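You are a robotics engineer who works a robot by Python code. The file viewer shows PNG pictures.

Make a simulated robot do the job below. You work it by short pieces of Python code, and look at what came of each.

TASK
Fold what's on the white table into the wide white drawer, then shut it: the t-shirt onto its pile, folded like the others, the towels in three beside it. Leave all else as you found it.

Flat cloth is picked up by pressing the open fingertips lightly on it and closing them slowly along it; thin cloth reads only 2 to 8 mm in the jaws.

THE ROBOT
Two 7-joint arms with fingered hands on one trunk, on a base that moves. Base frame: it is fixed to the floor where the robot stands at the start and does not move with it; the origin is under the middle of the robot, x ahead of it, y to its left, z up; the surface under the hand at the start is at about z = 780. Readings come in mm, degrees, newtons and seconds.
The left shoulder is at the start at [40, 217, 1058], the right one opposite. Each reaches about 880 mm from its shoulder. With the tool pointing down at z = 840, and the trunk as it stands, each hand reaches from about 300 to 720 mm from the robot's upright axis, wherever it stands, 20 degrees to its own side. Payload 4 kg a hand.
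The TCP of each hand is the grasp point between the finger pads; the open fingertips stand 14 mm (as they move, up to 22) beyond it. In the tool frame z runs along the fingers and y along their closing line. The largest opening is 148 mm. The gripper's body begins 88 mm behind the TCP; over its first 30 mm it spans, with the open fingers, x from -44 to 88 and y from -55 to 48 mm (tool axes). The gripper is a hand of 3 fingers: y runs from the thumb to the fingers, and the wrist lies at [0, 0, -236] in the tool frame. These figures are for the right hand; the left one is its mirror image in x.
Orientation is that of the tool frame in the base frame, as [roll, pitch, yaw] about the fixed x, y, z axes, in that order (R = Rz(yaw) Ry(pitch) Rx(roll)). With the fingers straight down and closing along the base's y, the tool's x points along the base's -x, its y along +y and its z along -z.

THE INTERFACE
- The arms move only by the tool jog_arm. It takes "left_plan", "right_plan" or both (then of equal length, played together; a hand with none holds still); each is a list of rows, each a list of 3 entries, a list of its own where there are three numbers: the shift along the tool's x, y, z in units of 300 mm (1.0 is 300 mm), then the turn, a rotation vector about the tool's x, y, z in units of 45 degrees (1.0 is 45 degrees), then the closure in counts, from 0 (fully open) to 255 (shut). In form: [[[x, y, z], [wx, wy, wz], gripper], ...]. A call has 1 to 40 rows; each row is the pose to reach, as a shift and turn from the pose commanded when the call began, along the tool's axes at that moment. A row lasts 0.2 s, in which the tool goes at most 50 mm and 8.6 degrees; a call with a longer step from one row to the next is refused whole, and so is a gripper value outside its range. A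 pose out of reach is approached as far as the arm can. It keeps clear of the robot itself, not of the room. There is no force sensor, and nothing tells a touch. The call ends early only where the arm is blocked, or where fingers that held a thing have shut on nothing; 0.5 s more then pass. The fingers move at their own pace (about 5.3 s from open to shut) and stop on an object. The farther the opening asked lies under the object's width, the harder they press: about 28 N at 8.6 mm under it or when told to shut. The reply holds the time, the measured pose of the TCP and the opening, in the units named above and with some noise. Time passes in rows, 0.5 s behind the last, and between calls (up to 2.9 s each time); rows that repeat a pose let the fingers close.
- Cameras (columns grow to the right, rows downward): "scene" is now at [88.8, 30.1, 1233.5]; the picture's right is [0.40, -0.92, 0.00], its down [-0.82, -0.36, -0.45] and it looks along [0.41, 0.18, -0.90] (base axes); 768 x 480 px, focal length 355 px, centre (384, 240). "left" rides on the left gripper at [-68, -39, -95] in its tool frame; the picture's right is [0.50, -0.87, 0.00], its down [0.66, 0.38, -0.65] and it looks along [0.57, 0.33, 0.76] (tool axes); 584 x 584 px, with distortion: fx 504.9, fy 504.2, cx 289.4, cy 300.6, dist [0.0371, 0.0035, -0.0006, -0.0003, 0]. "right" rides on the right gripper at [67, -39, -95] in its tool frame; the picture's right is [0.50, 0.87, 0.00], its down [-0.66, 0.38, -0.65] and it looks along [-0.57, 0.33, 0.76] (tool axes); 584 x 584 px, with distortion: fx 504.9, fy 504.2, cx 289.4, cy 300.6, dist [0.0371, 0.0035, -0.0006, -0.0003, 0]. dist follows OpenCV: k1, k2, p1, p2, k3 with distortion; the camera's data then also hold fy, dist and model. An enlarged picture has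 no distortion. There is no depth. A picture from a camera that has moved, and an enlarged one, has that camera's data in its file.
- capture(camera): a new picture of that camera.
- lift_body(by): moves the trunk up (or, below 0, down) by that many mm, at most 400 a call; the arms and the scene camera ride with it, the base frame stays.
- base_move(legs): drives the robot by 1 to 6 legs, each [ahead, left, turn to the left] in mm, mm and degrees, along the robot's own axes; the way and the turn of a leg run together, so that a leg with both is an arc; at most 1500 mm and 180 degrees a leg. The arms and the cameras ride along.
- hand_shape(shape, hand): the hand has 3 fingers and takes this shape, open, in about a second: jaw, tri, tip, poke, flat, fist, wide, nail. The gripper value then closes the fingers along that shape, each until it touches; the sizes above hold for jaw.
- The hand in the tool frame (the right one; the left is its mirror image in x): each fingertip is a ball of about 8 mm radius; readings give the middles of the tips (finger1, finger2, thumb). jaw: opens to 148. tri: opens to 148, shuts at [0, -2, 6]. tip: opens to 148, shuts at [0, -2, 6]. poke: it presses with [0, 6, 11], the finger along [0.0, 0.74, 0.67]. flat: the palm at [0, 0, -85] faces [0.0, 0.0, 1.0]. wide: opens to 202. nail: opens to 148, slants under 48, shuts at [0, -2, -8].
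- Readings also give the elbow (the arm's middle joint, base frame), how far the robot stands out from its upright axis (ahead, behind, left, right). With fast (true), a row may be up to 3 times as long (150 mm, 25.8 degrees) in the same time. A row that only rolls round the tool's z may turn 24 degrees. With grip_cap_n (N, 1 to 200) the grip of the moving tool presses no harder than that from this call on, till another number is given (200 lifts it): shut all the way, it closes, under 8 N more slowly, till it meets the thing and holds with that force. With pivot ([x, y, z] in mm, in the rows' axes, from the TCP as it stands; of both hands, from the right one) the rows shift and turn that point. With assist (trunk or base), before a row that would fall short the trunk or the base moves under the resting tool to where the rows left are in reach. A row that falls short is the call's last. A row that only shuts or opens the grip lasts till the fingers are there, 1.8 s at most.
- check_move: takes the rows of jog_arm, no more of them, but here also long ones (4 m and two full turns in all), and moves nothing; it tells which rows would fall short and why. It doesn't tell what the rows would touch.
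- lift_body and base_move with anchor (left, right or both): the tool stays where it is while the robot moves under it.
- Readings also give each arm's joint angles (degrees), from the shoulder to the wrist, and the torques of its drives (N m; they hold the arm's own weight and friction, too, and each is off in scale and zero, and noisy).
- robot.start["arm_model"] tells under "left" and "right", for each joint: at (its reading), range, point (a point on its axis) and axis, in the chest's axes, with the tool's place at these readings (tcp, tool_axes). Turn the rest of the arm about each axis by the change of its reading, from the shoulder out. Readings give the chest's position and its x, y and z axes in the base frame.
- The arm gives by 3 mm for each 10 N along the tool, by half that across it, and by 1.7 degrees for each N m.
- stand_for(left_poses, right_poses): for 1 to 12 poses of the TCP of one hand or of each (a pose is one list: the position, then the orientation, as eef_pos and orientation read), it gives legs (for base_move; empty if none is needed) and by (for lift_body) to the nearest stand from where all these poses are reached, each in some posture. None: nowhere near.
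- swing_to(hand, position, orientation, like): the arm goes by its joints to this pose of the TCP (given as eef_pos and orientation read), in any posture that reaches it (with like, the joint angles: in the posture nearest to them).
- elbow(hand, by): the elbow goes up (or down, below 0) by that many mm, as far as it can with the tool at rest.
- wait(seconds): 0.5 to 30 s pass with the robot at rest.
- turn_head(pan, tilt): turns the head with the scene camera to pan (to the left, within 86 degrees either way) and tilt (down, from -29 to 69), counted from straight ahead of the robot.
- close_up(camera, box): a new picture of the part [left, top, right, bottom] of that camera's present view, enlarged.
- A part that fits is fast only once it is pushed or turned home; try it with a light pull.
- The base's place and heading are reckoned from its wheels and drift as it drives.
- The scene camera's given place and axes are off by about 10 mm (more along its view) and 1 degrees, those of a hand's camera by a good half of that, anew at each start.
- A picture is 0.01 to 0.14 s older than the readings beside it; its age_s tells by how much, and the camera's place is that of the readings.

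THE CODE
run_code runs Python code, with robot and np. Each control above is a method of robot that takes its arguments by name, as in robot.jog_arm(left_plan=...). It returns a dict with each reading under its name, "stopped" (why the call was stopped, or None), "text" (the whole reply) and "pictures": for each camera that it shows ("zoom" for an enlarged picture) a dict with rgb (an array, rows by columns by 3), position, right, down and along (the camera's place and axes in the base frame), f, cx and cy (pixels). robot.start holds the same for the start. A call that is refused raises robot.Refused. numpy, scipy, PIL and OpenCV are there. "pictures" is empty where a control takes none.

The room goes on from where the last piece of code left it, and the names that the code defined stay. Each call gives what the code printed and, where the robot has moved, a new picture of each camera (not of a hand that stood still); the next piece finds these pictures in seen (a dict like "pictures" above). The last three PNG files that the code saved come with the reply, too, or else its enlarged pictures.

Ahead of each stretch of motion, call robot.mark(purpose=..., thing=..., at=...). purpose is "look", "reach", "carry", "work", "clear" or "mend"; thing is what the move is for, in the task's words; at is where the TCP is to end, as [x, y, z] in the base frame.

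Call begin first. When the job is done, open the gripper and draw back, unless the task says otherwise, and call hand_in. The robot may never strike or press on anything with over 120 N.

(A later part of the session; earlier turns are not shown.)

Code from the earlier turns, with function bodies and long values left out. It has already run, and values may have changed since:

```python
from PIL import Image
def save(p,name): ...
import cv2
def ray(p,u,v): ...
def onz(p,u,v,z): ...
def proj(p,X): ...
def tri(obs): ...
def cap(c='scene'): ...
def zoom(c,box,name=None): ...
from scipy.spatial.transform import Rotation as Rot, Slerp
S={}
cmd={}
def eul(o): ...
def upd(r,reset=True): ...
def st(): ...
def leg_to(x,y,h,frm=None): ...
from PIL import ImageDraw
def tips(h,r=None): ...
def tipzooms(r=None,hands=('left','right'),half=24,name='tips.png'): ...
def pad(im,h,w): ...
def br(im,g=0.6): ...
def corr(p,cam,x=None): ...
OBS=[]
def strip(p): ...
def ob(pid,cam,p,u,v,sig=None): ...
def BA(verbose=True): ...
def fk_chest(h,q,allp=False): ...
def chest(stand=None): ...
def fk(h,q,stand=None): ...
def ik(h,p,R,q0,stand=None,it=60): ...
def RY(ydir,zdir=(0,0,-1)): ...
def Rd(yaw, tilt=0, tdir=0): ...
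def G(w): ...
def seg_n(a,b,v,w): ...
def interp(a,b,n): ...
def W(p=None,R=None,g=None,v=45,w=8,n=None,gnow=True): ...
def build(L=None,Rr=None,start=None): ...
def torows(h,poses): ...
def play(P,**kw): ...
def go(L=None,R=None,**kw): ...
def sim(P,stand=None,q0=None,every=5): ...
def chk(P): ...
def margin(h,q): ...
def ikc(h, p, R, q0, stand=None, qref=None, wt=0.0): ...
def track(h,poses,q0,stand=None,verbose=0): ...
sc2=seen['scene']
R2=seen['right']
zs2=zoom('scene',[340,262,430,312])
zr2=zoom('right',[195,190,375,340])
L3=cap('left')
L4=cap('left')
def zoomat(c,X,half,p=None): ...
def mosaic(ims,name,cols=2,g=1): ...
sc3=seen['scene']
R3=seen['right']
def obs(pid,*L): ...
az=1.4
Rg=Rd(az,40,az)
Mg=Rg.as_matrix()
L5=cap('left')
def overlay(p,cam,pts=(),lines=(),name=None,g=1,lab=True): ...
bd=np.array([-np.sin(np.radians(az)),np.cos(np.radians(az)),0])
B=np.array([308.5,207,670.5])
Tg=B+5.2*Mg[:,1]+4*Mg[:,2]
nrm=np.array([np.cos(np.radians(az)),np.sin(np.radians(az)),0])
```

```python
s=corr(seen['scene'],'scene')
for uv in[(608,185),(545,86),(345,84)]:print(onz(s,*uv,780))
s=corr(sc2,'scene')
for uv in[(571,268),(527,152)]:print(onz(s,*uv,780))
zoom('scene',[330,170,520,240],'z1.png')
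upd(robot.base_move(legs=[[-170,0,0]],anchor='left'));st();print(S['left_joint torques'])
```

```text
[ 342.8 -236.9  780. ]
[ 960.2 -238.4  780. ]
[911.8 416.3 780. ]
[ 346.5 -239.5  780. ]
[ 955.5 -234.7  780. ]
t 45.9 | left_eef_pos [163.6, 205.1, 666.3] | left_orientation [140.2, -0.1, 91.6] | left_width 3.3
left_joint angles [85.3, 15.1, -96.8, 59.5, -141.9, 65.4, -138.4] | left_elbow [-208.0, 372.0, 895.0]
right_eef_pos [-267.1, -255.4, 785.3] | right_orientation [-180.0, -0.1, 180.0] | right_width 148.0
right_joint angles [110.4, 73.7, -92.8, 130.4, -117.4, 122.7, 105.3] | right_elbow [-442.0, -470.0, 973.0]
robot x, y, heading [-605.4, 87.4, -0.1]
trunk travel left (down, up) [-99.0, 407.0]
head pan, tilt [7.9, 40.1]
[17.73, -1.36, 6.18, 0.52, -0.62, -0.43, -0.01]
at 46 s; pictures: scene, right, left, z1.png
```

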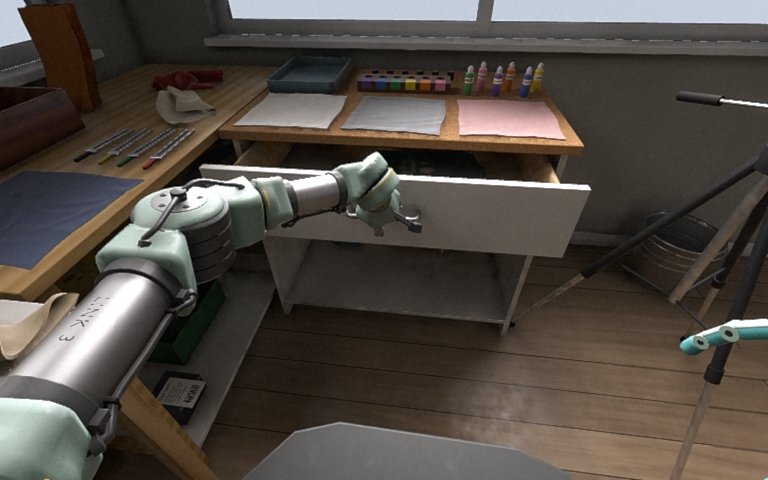

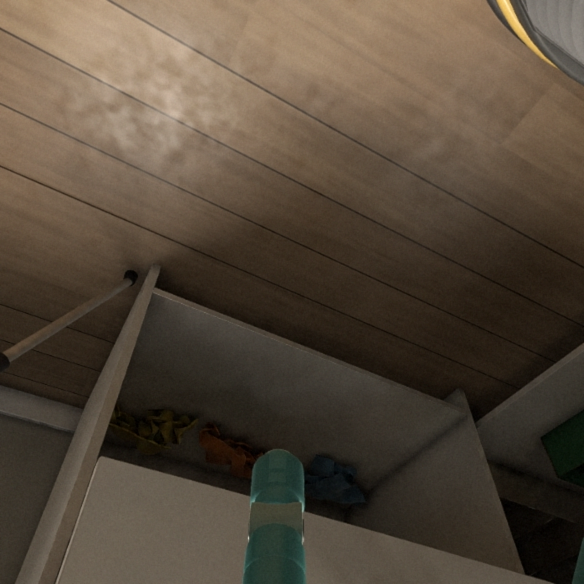

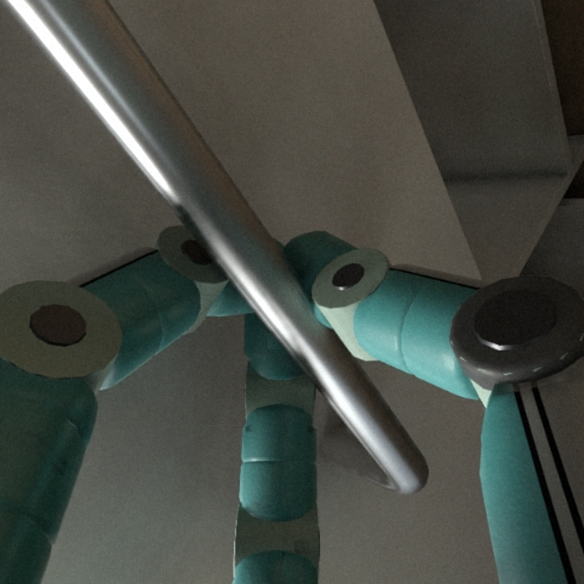

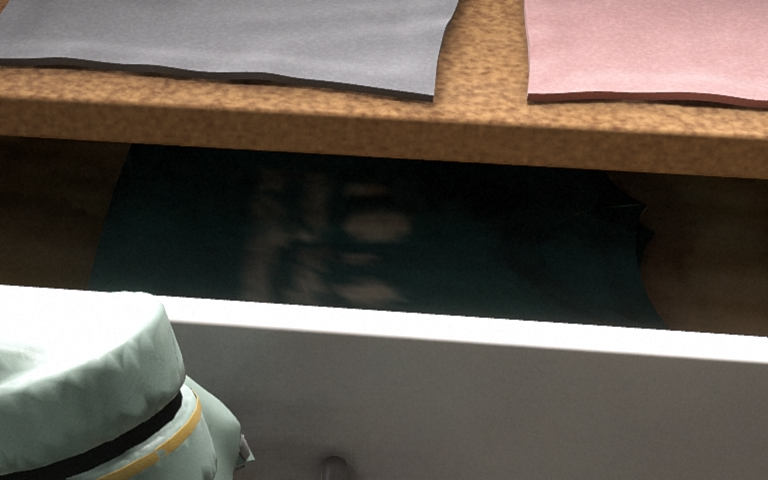

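```python
s=corr(seen['scene'],'scene')
for uv in[(200,150),(30,268)]:print('wood edge',onz(s,*uv,780))
print('drawer TL',onz(s,200,168,754))
p0=cmd['left'][0].copy()
robot.mark(purpose="work",thing="wide white drawer (pull open)",at=(p0-250*nrm).tolist())
go([W(p0-170*nrm,v=20)]);print(S['left_joint torques'])
d=170
while d<260:
    lag=(np.array(S['left_eef_pos'])-cmd['left'][0])@nrm
    if lag>7.5 or S.get('stopped'):break
    d+=15;go([W(p0-d*nrm,v=15)]);print(d,S['left_joint torques'])
```

```text
wood edge [215.1 639.8 780. ]
wood edge [-183.   682.3  780. ]
drawer TL [178.4 628.3 754. ]
left: at [ -2.4 201.9 665.4] err [ 3.9  1.  -0.9] 0.4deg width 3.0 q [91.0, 29.0, -106.0, 109.0, -162.0, 88.0, -112.0]
[12.27, -1.53, 5.56, 3.44, 0.67, 0.12, 0.01]
left: at [-17.1 201.5 665.4] err [ 4.2  0.9 -0.9] 0.4deg width 3.0 q [91.0, 30.0, -106.0, 112.0, -164.0, 90.0, -110.0]
185 [11.93, -1.58, 5.69, 3.93, 0.49, 0.11, 0.02]
left: at [-32.2 201.3 665.2] err [ 4.1  1.1 -1.1] 0.3deg width 3.0 q [92.0, 29.0, -109.0, 115.0, -165.0, 90.0, -107.0]
200 [11.82, -1.08, 5.86, 3.84, 0.68, 0.19, -0.05]
left: at [-47.1 201.  665.2] err [ 4.2  1.2 -1.1] 0.3deg width 3.0 q [96.0, 28.0, -115.0, 118.0, -164.0, 89.0, -100.0]
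215 [11.66, -1.78, 5.47, 4.12, 0.68, 0.16, -0.02]
left: at [-62.  200.7 665.1] err [ 4.3  1.2 -1.2] 0.4deg width 3.0 q [99.0, 27.0, -119.0, 121.0, -165.0, 88.0, -95.0]
230 [11.63, -1.96, 5.34, 4.38, 0.69, 0.09, 0.03]
left: at [-77.1 200.4 665.1] err [ 4.2  1.3 -1.2] 0.3deg width 3.0 q [102.0, 25.0, -124.0, 125.0, -164.0, 87.0, -88.0]
245 [11.54, -1.27, 5.07, 3.97, 0.54, -0.05, 0.0]
left: at [-92.2 200.1 665. ] err [ 4.1  1.4 -1.3] 0.2deg width 3.0 q [106.0, 22.0, -129.0, 128.0, -164.0, 86.0, -82.0]
260 [11.21, -1.29, 5.14, 4.32, 0.53, -0.18, 0.01]
at 53 s; pictures: scene, left
```

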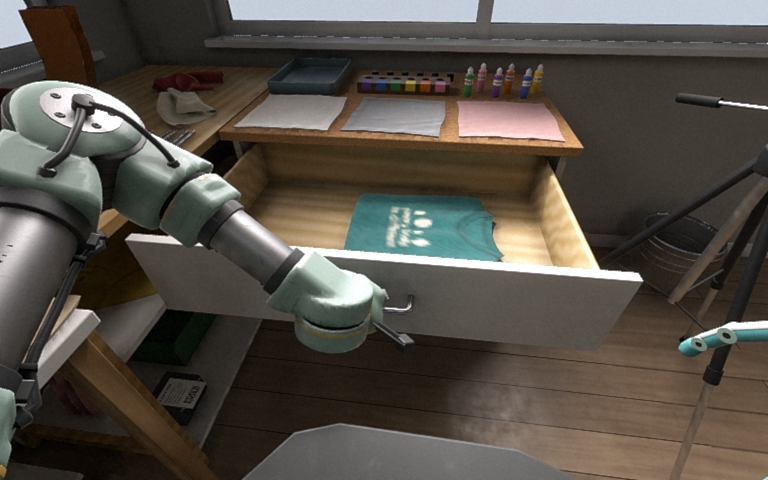

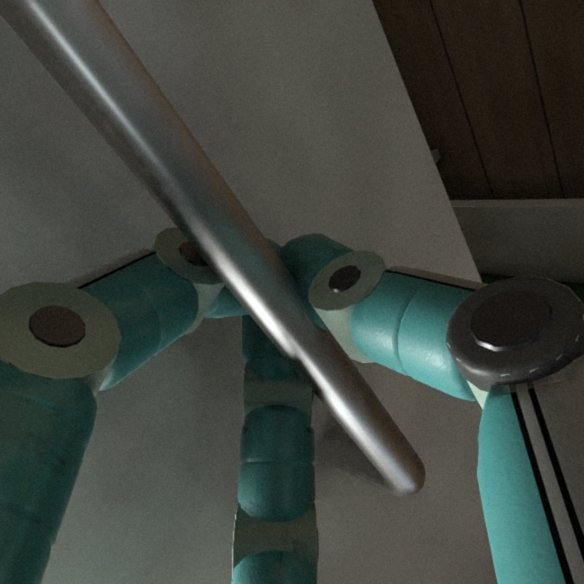

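```python
sc4=seen['scene'];s=corr(sc4,'scene')
zp=zoom('scene',[325,170,525,285],'z1.png')
for z in(580,600,620):
    print(z,[onz(s,*uv,z).round().tolist() for uv in[(360,194),(478,197),(345,248),(503,260),(268,182),(530,192)]])
print('front top',onz(s,130,236,754),onz(s,642,278,754),onz(s,637,273,754))
print('side top',onz(s,598,268,735),onz(s,549,163,735))
```

```text
580 [[388.0, 307.0, 580.0], [416.0, -35.0, 580.0], [147.0, 296.0, 580.0], [154.0, -78.0, 580.0], [420.0, 605.0, 580.0], [462.0, -188.0, 580.0]]
600 [[358.0, 300.0, 600.0], [384.0, -31.0, 600.0], [125.0, 290.0, 600.0], [131.0, -71.0, 600.0], [388.0, 588.0, 600.0], [429.0, -178.0, 600.0]]
620 [[327.0, 293.0, 620.0], [353.0, -26.0, 620.0], [103.0, 283.0, 620.0], [109.0, -65.0, 620.0], [356.0, 570.0, 620.0], [396.0, -168.0, 620.0]]
front top [-63.2 624.  754. ] [ -52.9 -225.9  754. ] [ -42.7 -222.7  754. ]
side top [ -17.9 -180.1  735. ] [ 345.1 -175.5  735. ]
at 53 s; pictures: z1.png
```

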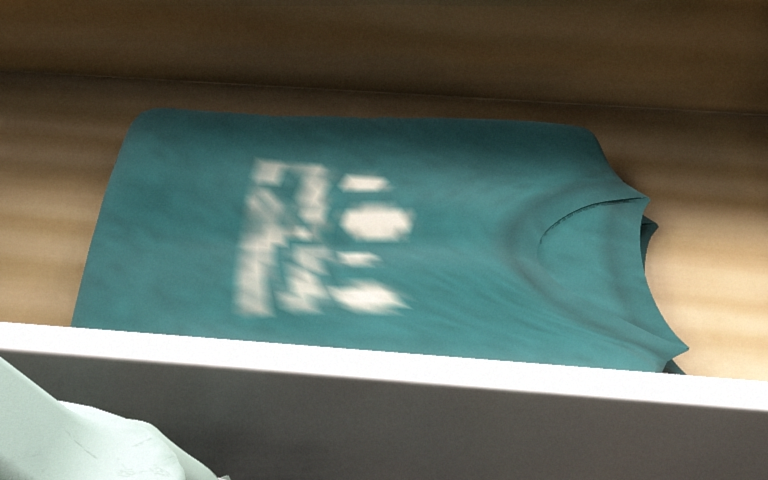

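```python
chk(build([W(p0-330*nrm,v=15)]))
robot.mark(purpose="work",thing="wide white drawer (pull open)",at=(p0-320*nrm).tolist())
while d<320:
    lag=(np.array(S['left_eef_pos'])-cmd['left'][0])@nrm
    if lag>7.0 or S.get('stopped'):break
    d+=15;go([W(p0-d*nrm,v=15)]);print(d,S['left_joint torques'])
```

```text
left hand would fall short: row 4, 5 (row 4: joint 3, 5 at its end (1 is at the shoulder); short by 8.0 mm and 1.0 degrees; another posture of the arm reaches the last pose; with assist the robot looks for a place from which the rows are in reach)
left fingertips at the last pose, as now bent (base frame): [[-161.0, 193.0, 665.0], [-162.0, 203.0, 665.0], [-169.0, 197.0, 658.0]]
left: at [-107.   199.8  665.1] err [ 4.3  1.4 -1.2] 0.4deg width 3.0 q [110.0, 19.0, -135.0, 130.0, -165.0, 84.0, -73.0]
275 [11.3, -1.8, 4.85, 3.57, 0.13, -0.2, 0.03]
left: at [-121.9  199.5  664.8] err [ 4.4  1.5 -1.5] 0.4deg width 3.0 q [116.0, 11.0, -144.0, 133.0, -165.0, 77.0, -58.0]
290 [10.7, -1.45, 3.76, 4.08, 0.23, -0.29, 0.01]
left: at [-128.8  199.3  664.5] err [12.5  1.7 -1.8] 0.6deg width 2.6 q [119.0, 6.0, -147.0, 135.0, -164.0, 75.0, -52.0]
305 [8.67, -2.33, 4.94, 11.11, 1.29, -1.21, 0.03]
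at 55 s; pictures: scene, left
```

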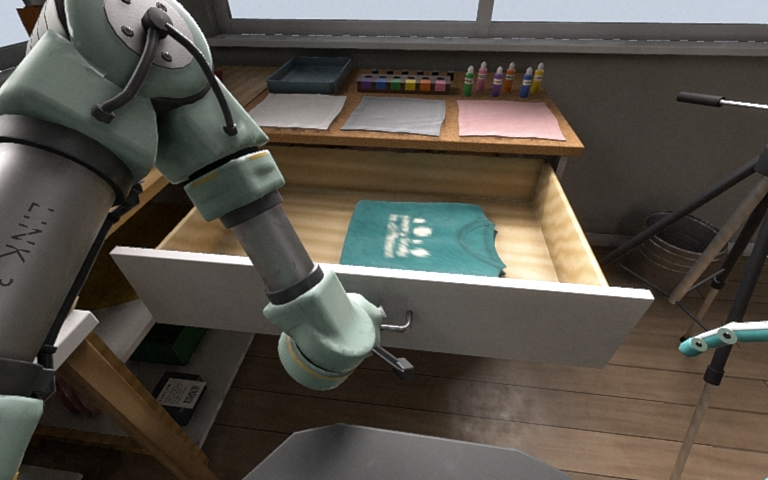

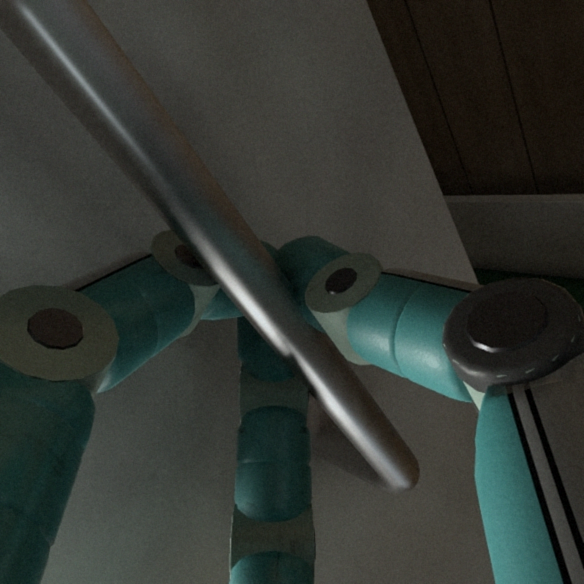

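```python
pm=np.array(S['left_eef_pos'])+np.array([0.5,0,1.5])
x,y,hd=S['robot x, y, heading']
P=build([W(pm,v=12),W(g=G(46),n=1)])
robot.mark(purpose="clear",thing="handle of the wide white drawer",at=[x+430,y+300,880])
play(P)
P=build([W(pm-Mg[:,2]*38+[0,0,6],Rd(az,32,az),v=15),W(pm+[-55,30,120],Rd(20,10,az)),W([x+430,y+300,880],Rd(60))])
sim(P,every=3);chk(P)
```

```text
left: at [-128.5  199.3  666.4] err [-0.2  0.   0.4] 0.1deg width 46.6 q [119.0, 7.0, -147.0, 134.0, -164.0, 74.0, -52.0]
left 0 [-136.4  199.1  677.7] [122, 8, -147, 134, -159, 68, -53] err 0 0 elbow [-246.  337. 1104.]
left 3 [-160.4  206.4  722.3] [134, 10, -147, 134, -130, 48, -60] err 0 0 elbow [-291.  351. 1168.]
left 6 [-183.3  229.3  786. ] [144, 18, -146, 124, -76, 47, -100] err 0 0 elbow [-343.  399. 1205.]
left 9 [-178.5  309.5  833. ] [148, 32, -147, 117, -73, 67, -106] err 0 0 elbow [-379.  478. 1193.]
left 12 [-173.7  389.6  880. ] [151, 42, -147, 105, -77, 89, -110] err 0 0 elbow [-409.  531. 1170.]
left worst 0.2 min margin 0
every row is in reach
left fingertips at the last pose, as now bent (base frame): [[-143.0, 391.0, 874.0], [-190.0, 418.0, 873.0], [-190.0, 363.0, 873.0]]
at 57 s; pictures: scene, left
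```

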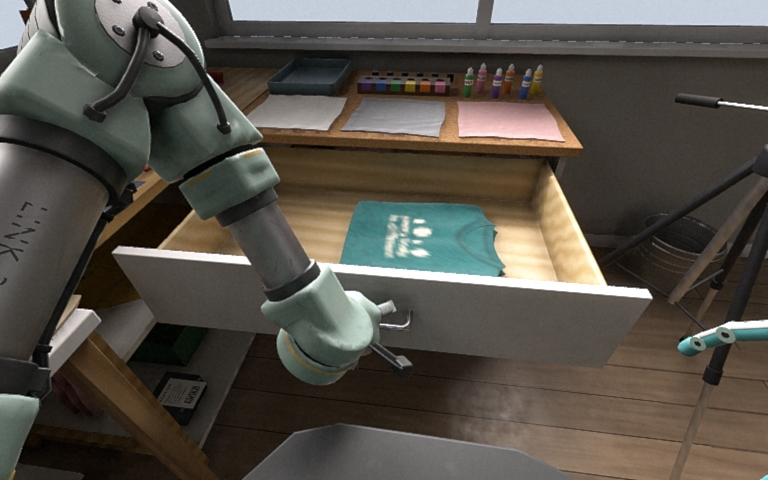

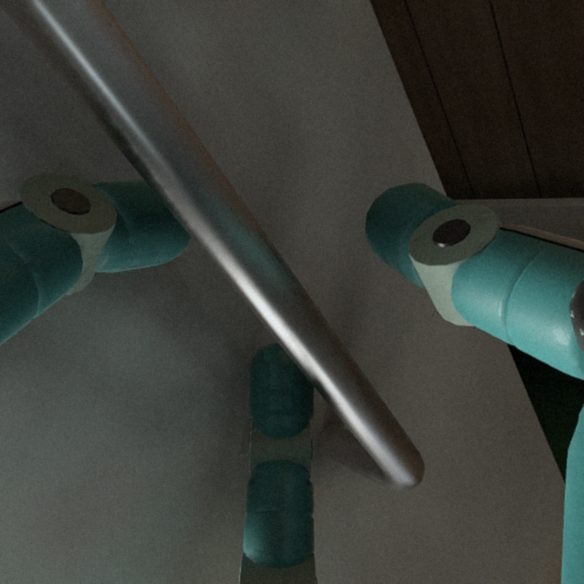

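```python
sc5=seen['scene'];zp5=zoom('scene',[325,175,525,300])
play(P)
upd(robot.lift_body(by=300));st()
sc6=cap();s=corr(sc6,'scene')
zp6=zoomat('scene',[190,120,610],62,sc6)
mosaic([zp5,zp6],'m.png',cols=1)
```

```text
left: at [-174.2  390.5  879.4] err [-0.5  0.9 -0.6] 0.2deg width 46.6 q [140.0, 50.0, -126.0, 106.0, -94.0, 106.0, -108.0]
t 64.7 | left_eef_pos [-174.0, 390.4, 1178.8] | left_orientation [-179.8, 0.0, 149.9] | left_width 46.6
left_joint angles [139.7, 50.6, -125.5, 106.6, -94.0, 106.2, -108.1] | left_elbow [-392.0, 572.0, 1412.0]
right_eef_pos [-266.6, -254.7, 1085.0] | right_orientation [-180.0, -0.1, -179.9] | right_width 148.0
right_joint angles [109.6, 73.7, -93.0, 130.5, -117.6, 121.9, 105.7] | right_elbow [-441.0, -470.0, 1275.0]
robot x, y, heading [-604.1, 89.6, 0.2]
trunk travel left (down, up) [-403.0, 102.0]
head pan, tilt [7.9, 40.1]
cell 768 480
at 65 s; pictures: scene, right, left, m.png
```

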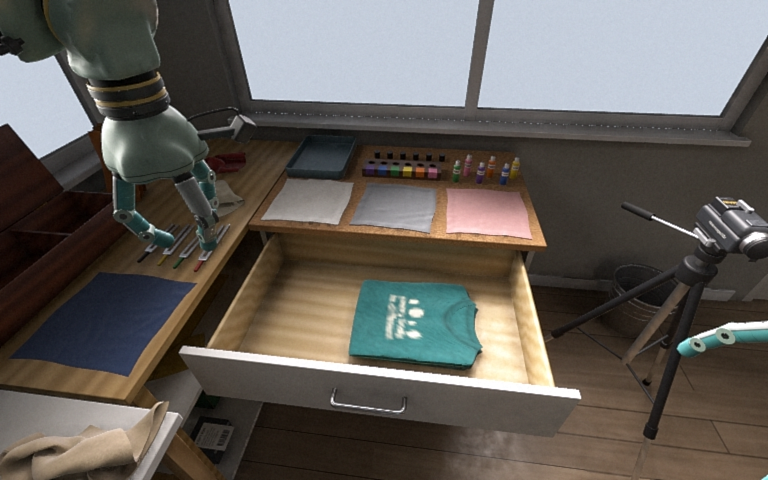

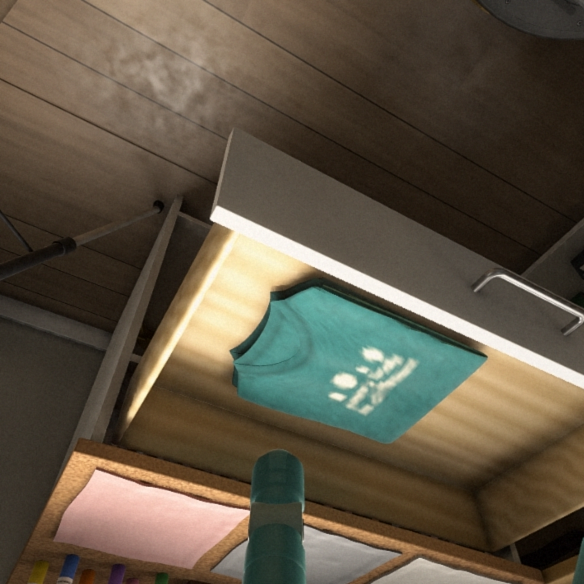

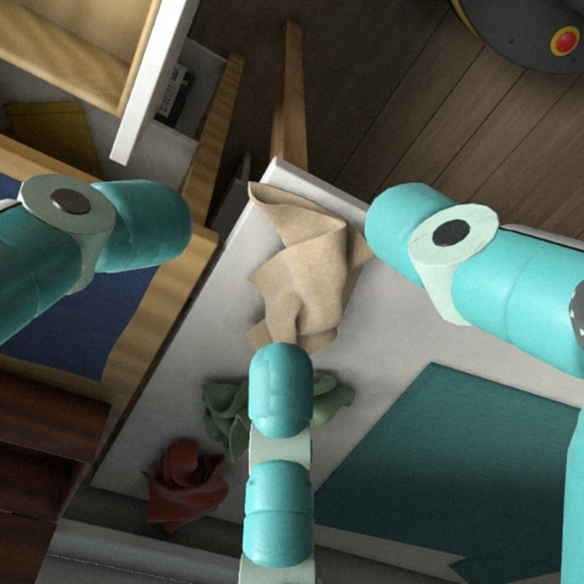

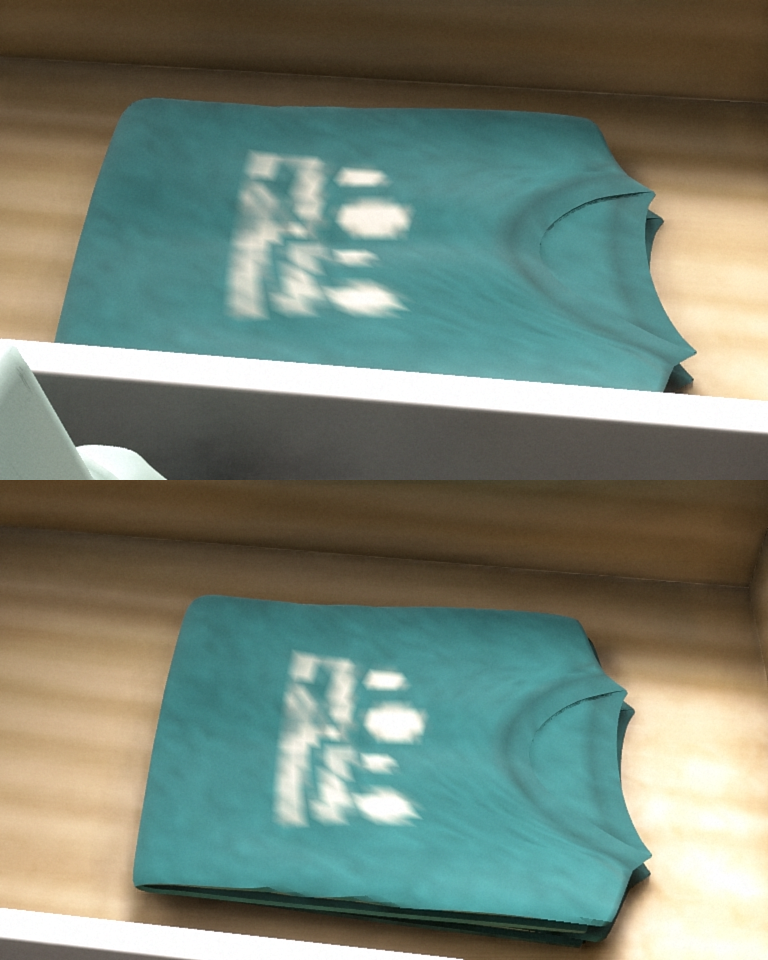

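```python
R6=seen['right'];L6=seen['left']
zr6=zoom('right',[215,230,500,470]);zr6b=zoom('right',[215,260,365,410]);zs6b=zoom('scene',[425,300,505,380])
mosaic([zr6,zr6b,zs6b],'m.png',g=0.7)
obs('c_n1',('scene',zp5,655,194,2),('scene',zp6,627,692-480,2),('right',R6,230,351,1))
obs('c_n2',('scene',zp5,696,353,2),('scene',zp6,652,856-480,2),('right',R6,272,292,1))
obs('c_fl',('scene',zp6,135,884-480,3),('right',R6,487,357,1.5))
obs('c_bl',('scene',zp5,135,101,6),('scene',zp6,197,598-480,6),('right',R6,391,443,2))
obs('c_fr',('scene',zp6,612,921-480,4),('right',R6,316,286,1.5))
obs('c_br',('scene',zp5,594,121,5),('scene',zp6,577,619-480,5),('right',R6,239,397,2))
obs('c_pr',('scene',zp5,374,218,3),('scene',zp6,396,722-480,3),('right',R6,345,381,1.5))
obs('c_flBL',('scene',sc6,284,262,2),('right',R6,474,490,2),('scene',sc5,262,187,4))
obs('c_dTR',('scene',sc6,581,398,1),('right',R6,216,207,1),('scene',sc5,654,298,1))
obs('c_dBR',('scene',sc6,555,433,1),('right',R6,233,128,1),('scene',sc5,608,366,1))
obs('c_dTL',('scene',sc6,179,352,1),('left',L6,127,165,1.5),('scene',sc5,110,253,1))
obs('c_ttip',('scene',sc6,169,402,1),('left',L6,248,182,1))
obs('c_blue1',('scene',sc6,129,376,1),('left',L6,101,380,100))
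obs('c_pinkR',('scene',sc6,532,238,1),('right',R6,96,469,1),('scene',sc5,566,140,1))
OBS[:]=[o for o in OBS if o[0]!='c_blue1']
BA(verbose=['c_'])
```

```text
cell 768 584
scene [-3.65, -10.49, -0.02, 0.17, -0.33, 0.33] sd [2.37, 1.83, 2.04, 0.15, 0.21, 0.12]
left [0.48, -2.76, -0.09, 0.31, -0.04, -0.6] sd [2.06, 2.22, 3.05, 0.26, 0.32, 0.24]
right [3.0, -8.47, 1.72, -0.24, -0.44, -0.39] sd [2.58, 2.51, 2.76, 0.23, 0.24, 0.23]
c_bl [276.7 280.7 631.7] sd [8.5 4.7 7.2] [0.2, 0.2, 0.1]
c_br [296.5 -26.3 631.2] sd [7.6 3.  6.7] [1.0, 0.2, 1.0]
c_dBR [ -91.  -233.6  571.4] sd [2.7 2.1 4.1] [2.5, 0.2, 1.4]
c_dTL [-104.6  629.6  751.1] sd [2.8 3.6 3.8] [0.7, 0.4, 0.9]
c_dTR [ -88.5 -231.7  749.8] sd [2.3 1.8 2.8] [1.2, 0.9, 0.8]
c_fl [ 21.8 277.8 617.7] sd [3.9 3.1 5.3] [0.1, 0.2]
c_flBL [370.3 591.2 591.5] sd [13.5 12.5 11.3] [0.6, 0.4, 0.6]
c_fr [ 29.6 -40.7 628.7] sd [4.2 2.6 5.8] [0.5, 0.4]
c_n1 [253.  -68.4 599.3] sd [4.2 2.4 4.5] [2.5, 0.5, 6.4]
c_n2 [ 97.2 -74.5 608.8] sd [3.1 1.9 3.6] [1.4, 0.4, 7.3]
c_pinkR [ 362.4 -204.   788.6] sd [5.3 2.8 3.6] [0.6, 0.3, 0.7]
c_pr [179.  111.6 624.3] sd [4.7 2.2 4.5] [0.3, 0.3, 0.5]
c_ttip [-222.3  563.7  781. ] sd [1.9 3.  4.8] [0.3, 0.2]
at 65 s; pictures: m.png
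```

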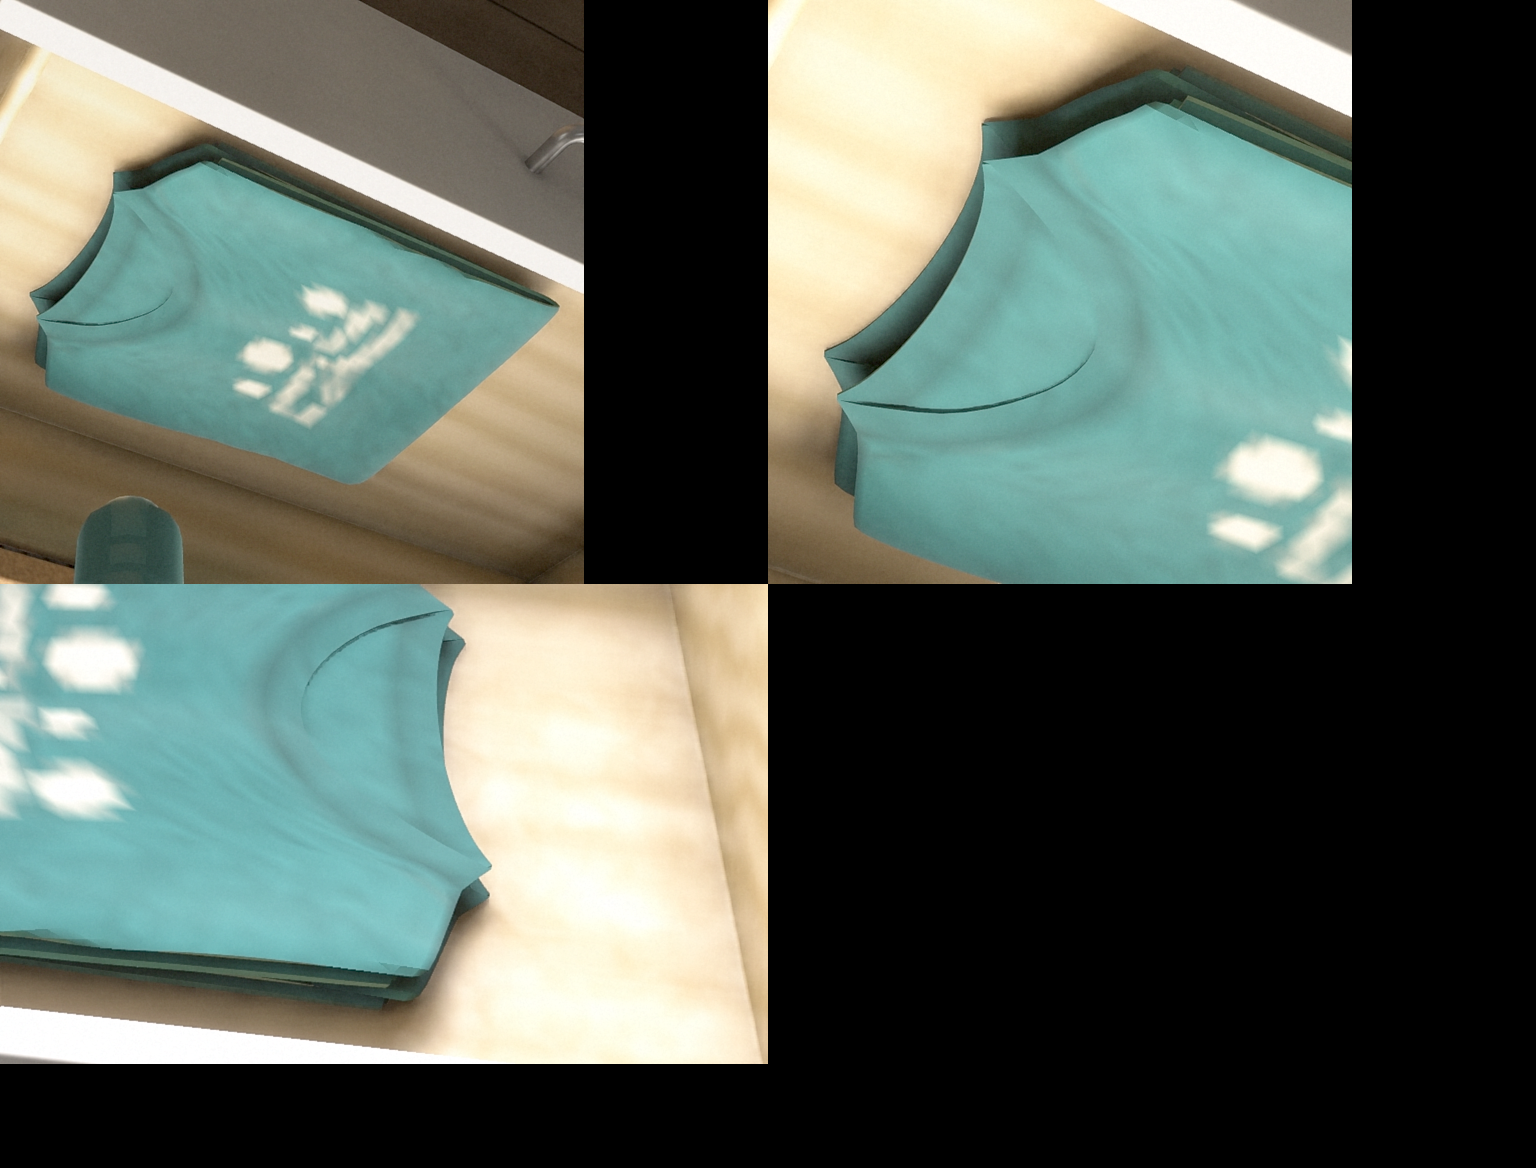

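```python
OBS[:]=[o for o in OBS if not(o[0] in('c_n1','c_n2') and o[1]=='right')]
obs('c_n1',('right',zr6b,70,399),('scene',zs6b,453,27));obs('c_n2',('right',zr6b,214,163),('scene',zs6b,492,282))
obs('c_m1',('right',zr6b,57,352),('scene',zs6b,465,60),('scene',zp5,664,220));obs('c_m2',('right',zr6b,214,123),('scene',zs6b,489,311),('scene',zp5,694,381))
BA(verbose=['c_'])
def ortho(p,cam,z,x0,x1,y0,y1,res=1.0,g=1,grid=50):
    # top view, x to the right, y up
    pc=corr(p,cam);xs=np.arange(x0,x1,res);ys=np.arange(y1,y0,-res);X,Y=np.meshgrid(xs,ys)
    Pp=np.stack([X,Y,np.full_like(X,z,dtype=float)],-1)-pc['position']
    a=Pp@pc['along'];a[a<1]=1e-3;xx=Pp@pc['right']/a;yy=Pp@pc['down']/a
    if pc.get('dist') is not None:
        k1,k2,p1,p2,k3=pc['dist'];r2=np.minimum(xx*xx+yy*yy,4);s=1+k1*r2+k2*r2**2
        xx,yy=xx*s+2*p1*xx*yy+p2*(r2+2*xx*xx),yy*s+p1*(r2+2*yy*yy)+2*p2*xx*yy
    im=cv2.remap(p['rgb'],(pc['cx']+pc['f']*xx).astype(np.float32),(pc['cy']+pc.get('fy',pc['f'])*yy).astype(np.float32),cv2.INTER_LINEAR)
    return im
def gridim(im,x0,x1,y0,y1,res,g=1,grid=50,pts=(),lines=()):
    im=Image.fromarray(br(im,g)).convert('RGB');d=ImageDraw.Draw(im,'RGBA')
    for x in np.arange(np.ceil(x0/grid)*grid,x1,grid):
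        u=(x-x0)/res;d.line([u,0,u,im.size[1]],fill=(255,255,0,70));d.text((u+2,2),str(int(x)),fill=(255,255,0,255))
    for y in np.arange(np.ceil(y0/grid)*grid,y1,grid):
        v=(y1-y)/res;d.line([0,v,im.size[0],v],fill=(255,255,0,70));d.text((2,v+1),str(int(y)),fill=(255,255,0,255))
    for i,P_ in enumerate(pts):
        u,v=(P_[0]-x0)/res,(y1-P_[1])/res;d.ellipse([u-3,v-3,u+3,v+3],outline=(255,0,0,255));d.text((u+4,v-4),str(i),fill=(255,0,0,255))
    for ln in lines: d.line([((q[0]-x0)/res,(y1-q[1])/res) for q in ln],fill=(255,0,255,255))
    return np.array(im)
def top(p,cam,z,box,res=1.0,g=1,grid=50,name=None,**kw):
    im=gridim(ortho(p,cam,z,*box,res),*box,res,g,grid,**kw)
    if name: Image.fromarray(im).save(name)
    return im
top(sc6,'scene',622,(-150,450,-250,680),name='t.png');
```

```text
scene [-2.65, -10.74, 0.26, 0.14, -0.45, 0.24] sd [2.11, 1.69, 2.03, 0.13, 0.18, 0.12]
left [0.96, -2.25, 0.19, 0.33, 0.01, -0.59] sd [2.04, 2.17, 3.01, 0.25, 0.31, 0.24]
right [2.42, -4.54, 2.07, 0.19, -0.27, -0.18] sd [2.49, 2.1, 2.73, 0.17, 0.22, 0.21]
c_bl [276.8 281.8 629.7] sd [8.5 4.7 7.1] [0.2, 0.4, 0.4]
c_br [296.4 -25.3 629.7] sd [7.6 2.8 6.4] [0.6, 0.2, 0.4]
c_dBR [ -92.8 -232.4  573. ] sd [2.6 1.9 4. ] [3.3, 1.0, 0.7]
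c_dTL [-105.6  629.6  751. ] sd [2.7 3.6 3.8] [0.6, 0.5, 0.9]
c_dTR [ -89.  -230.7  750.5] sd [2.3 1.6 2.7] [0.8, 0.4, 0.5]
c_fl [ 20.5 278.  618.2] sd [3.8 3.  5.2] [0.4, 0.5]
c_flBL [371.7 594.6 586.5] sd [13.4 12.5 11.1] [0.4, 0.2, 0.7]
c_fr [ 28.4 -40.  628.8] sd [4.2 2.4 5.9] [1.0, 0.8]
c_m1 [240.8 -73.5 591.6] sd [3.3 2.  2.9] [0.2, 0.7, 0.5]
c_m2 [ 96.7 -76.2 589.8] sd [2.5 1.6 2.6] [0.1, 0.2, 0.2]
c_n1 [243.2 -64.2 611.6] sd [3.2 2.  3. ] [0.6, 0.5, 0.6, 0.1]
c_n2 [ 98.9 -74.  609.4] sd [2.5 1.7 2.6] [0.4, 0.7, 0.4, 0.3]
c_pinkR [ 362.7 -203.1  785.9] sd [5.3 2.6 3.4] [1.0, 0.7, 0.8]
c_pr [178.5 112.3 623.9] sd [4.7 2.1 4.4] [0.2, 0.3, 0.3]
c_ttip [-223.3  563.6  780.9] sd [1.9 3.  4.8] [0.3, 0.2]
at 65 s; pictures: t.png
```

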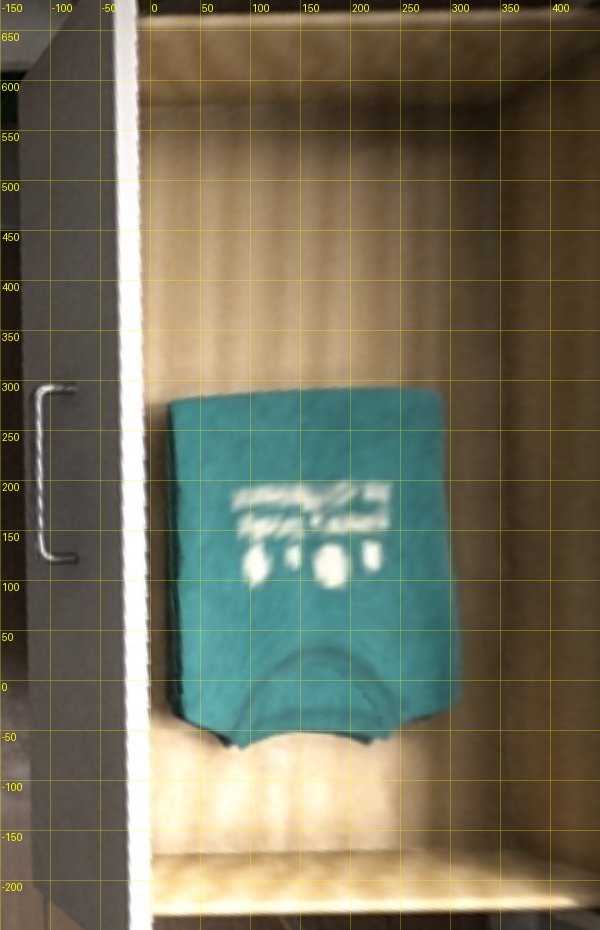

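```python
robot.mark(purpose="reach",thing="t-shirt on the white table",at=[-1150,600,1179])
upd(robot.base_move(legs=[leg_to(-860,170,90)]))
upd(robot.turn_head(pan=0,tilt=48));st()
sc7=cap()
top(sc7,'scene',782,(-1400,-150,450,1350),name='t.png',g=0.7);
```

```text
t 70.2 | left_eef_pos [-1146.3, 620.6, 1179.4] | left_orientation [-179.8, 0.1, -122.9] | left_width 46.6
left_joint angles [139.8, 50.7, -125.5, 106.5, -94.0, 106.3, -108.2] | left_elbow [-1338.0, 412.0, 1412.0]
right_eef_pos [-505.8, 496.2, 1085.7] | right_orientation [-180.0, -0.1, -92.8] | right_width 148.0
right_joint angles [109.7, 73.8, -93.0, 130.4, -117.6, 122.0, 105.5] | right_elbow [-299.9, 311.0, 1275.0]
robot x, y, heading [-864.7, 172.5, 87.4]
trunk travel left (down, up) [-403.0, 103.0]
head pan, tilt [0.1, 47.9]
at 70 s; pictures: scene, right, left, t.png
```

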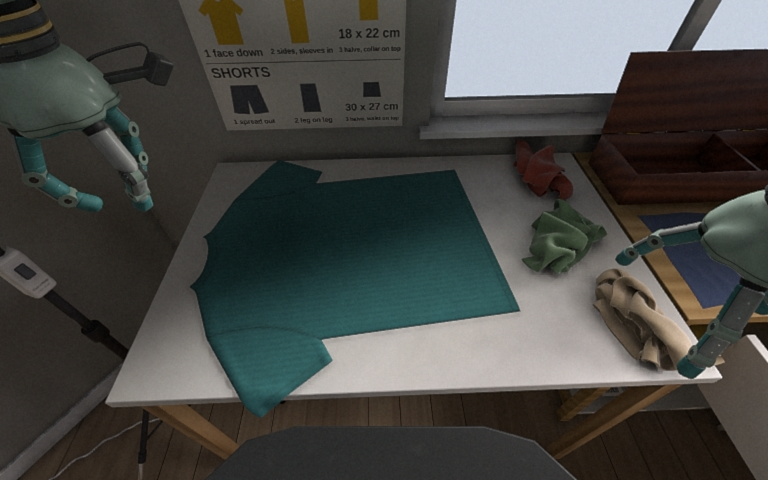

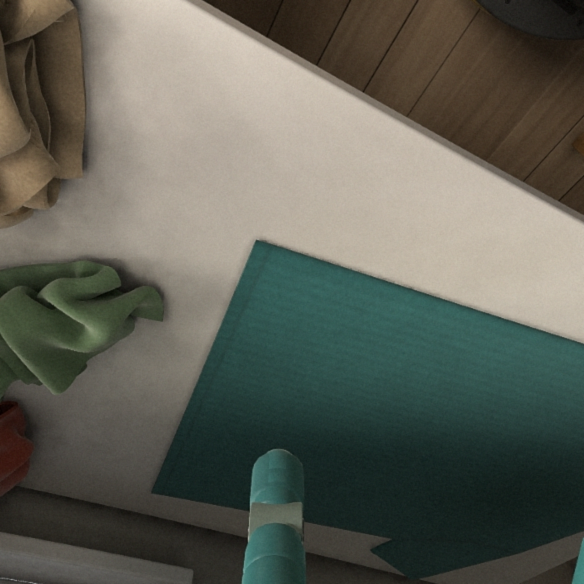

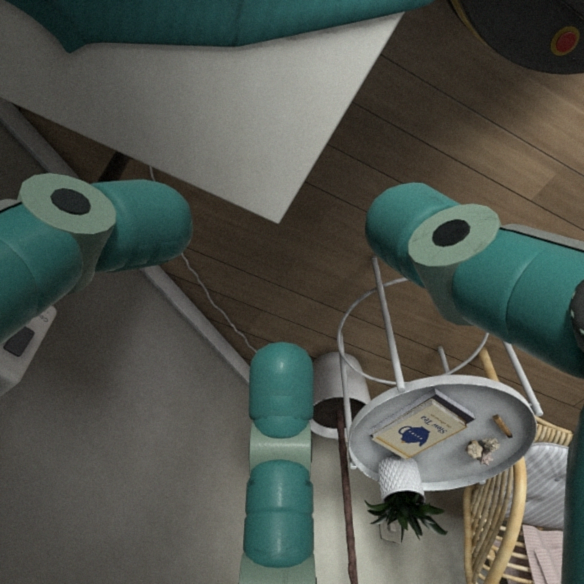

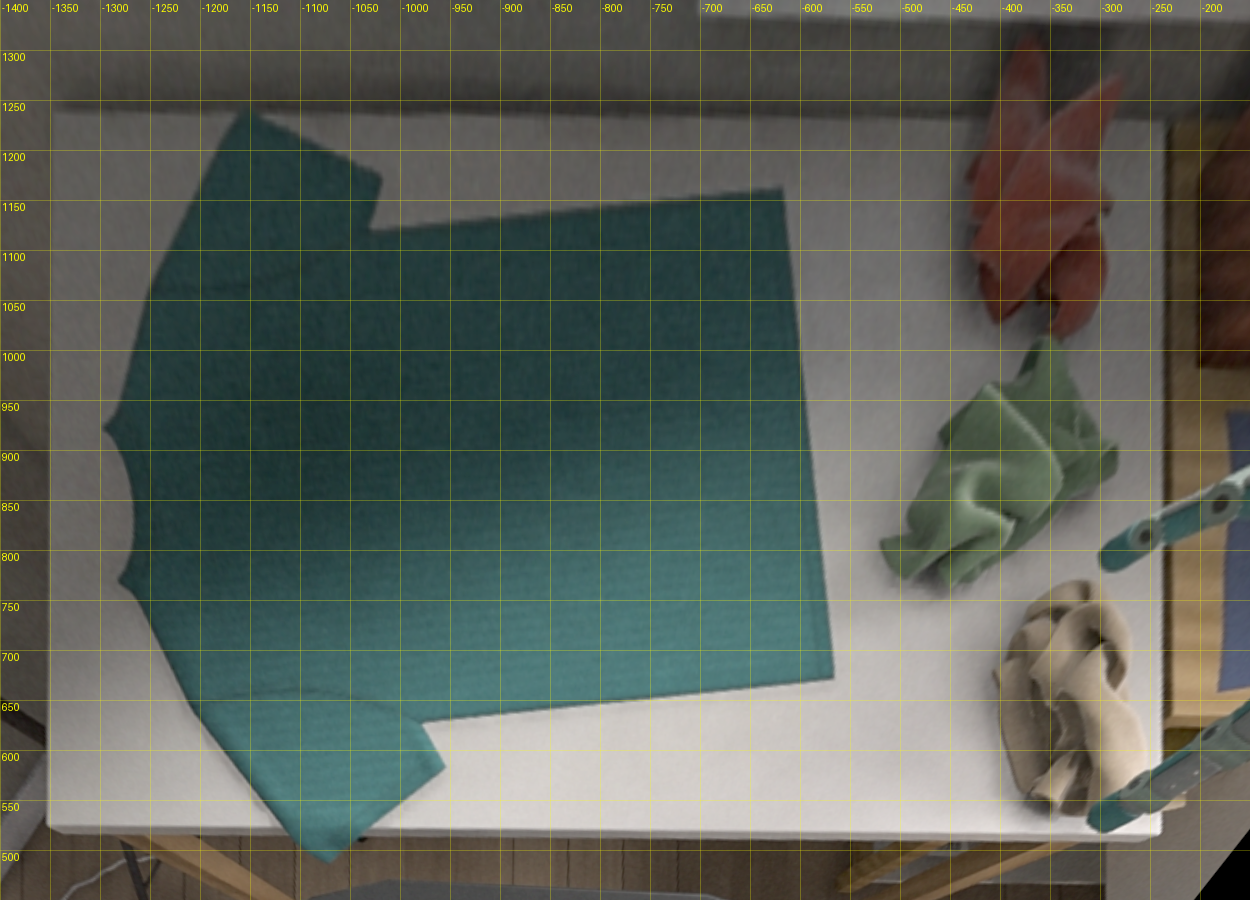

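```python
def torobot(p,pose):
    x,y,h=pose;Rz=Rot.from_euler('z',-h,degrees=True).as_matrix();q=dict(p)
    q['position']=Rz@(p['position']-np.array([x,y,0]))
    for k in('right','down','along'):q[k]=Rz@p[k]
    return q
a=torobot(corr(sc7,'scene'),(-864.7,172.5,87.4));b=torobot(corr(sc3,'scene'),(-434.2,86,0.2));c=torobot(corr(robot.start['pictures']['scene'],'scene'),(0.7,-0.4,-0.1))
print(tri([(a,272,427),(b,340,423),(c,400,247)]),tri([(a,485,427),(b,520,448),(c,570,316)]))
print(tri([(a,272,427),(b,340,423)]),tri([(a,485,427),(b,520,448)]))
R7=seen['right'];L7=seen['left']
zA=zoom('scene',[490,290,550,330]);zB=zoom('right',[225,210,295,280]);zC=zoom('scene',[425,150,485,190]);zD=zoom('right',[120,460,190,530])
zE=zoom('scene',[85,380,145,420]);zF=zoom('left',[240,180,320,260])
mosaic([zA,zB,zC,zD,zE,zF],'m.png',g=0.7)
```

```text
(array([ 183.9,   68.9, 1067.3]), [51.6, 41.5, 11.1]) (array([ 295.2, -133.9,  758.6]), [31.7, 39.2, 13.3])
(array([ 174.7,   61.2, 1111.9]), [46.3, 46.3]) (array([ 349.9, -181.4,  569.5]), [32.6, 32.6])
cell 768 584
at 70 s; pictures: m.png
```

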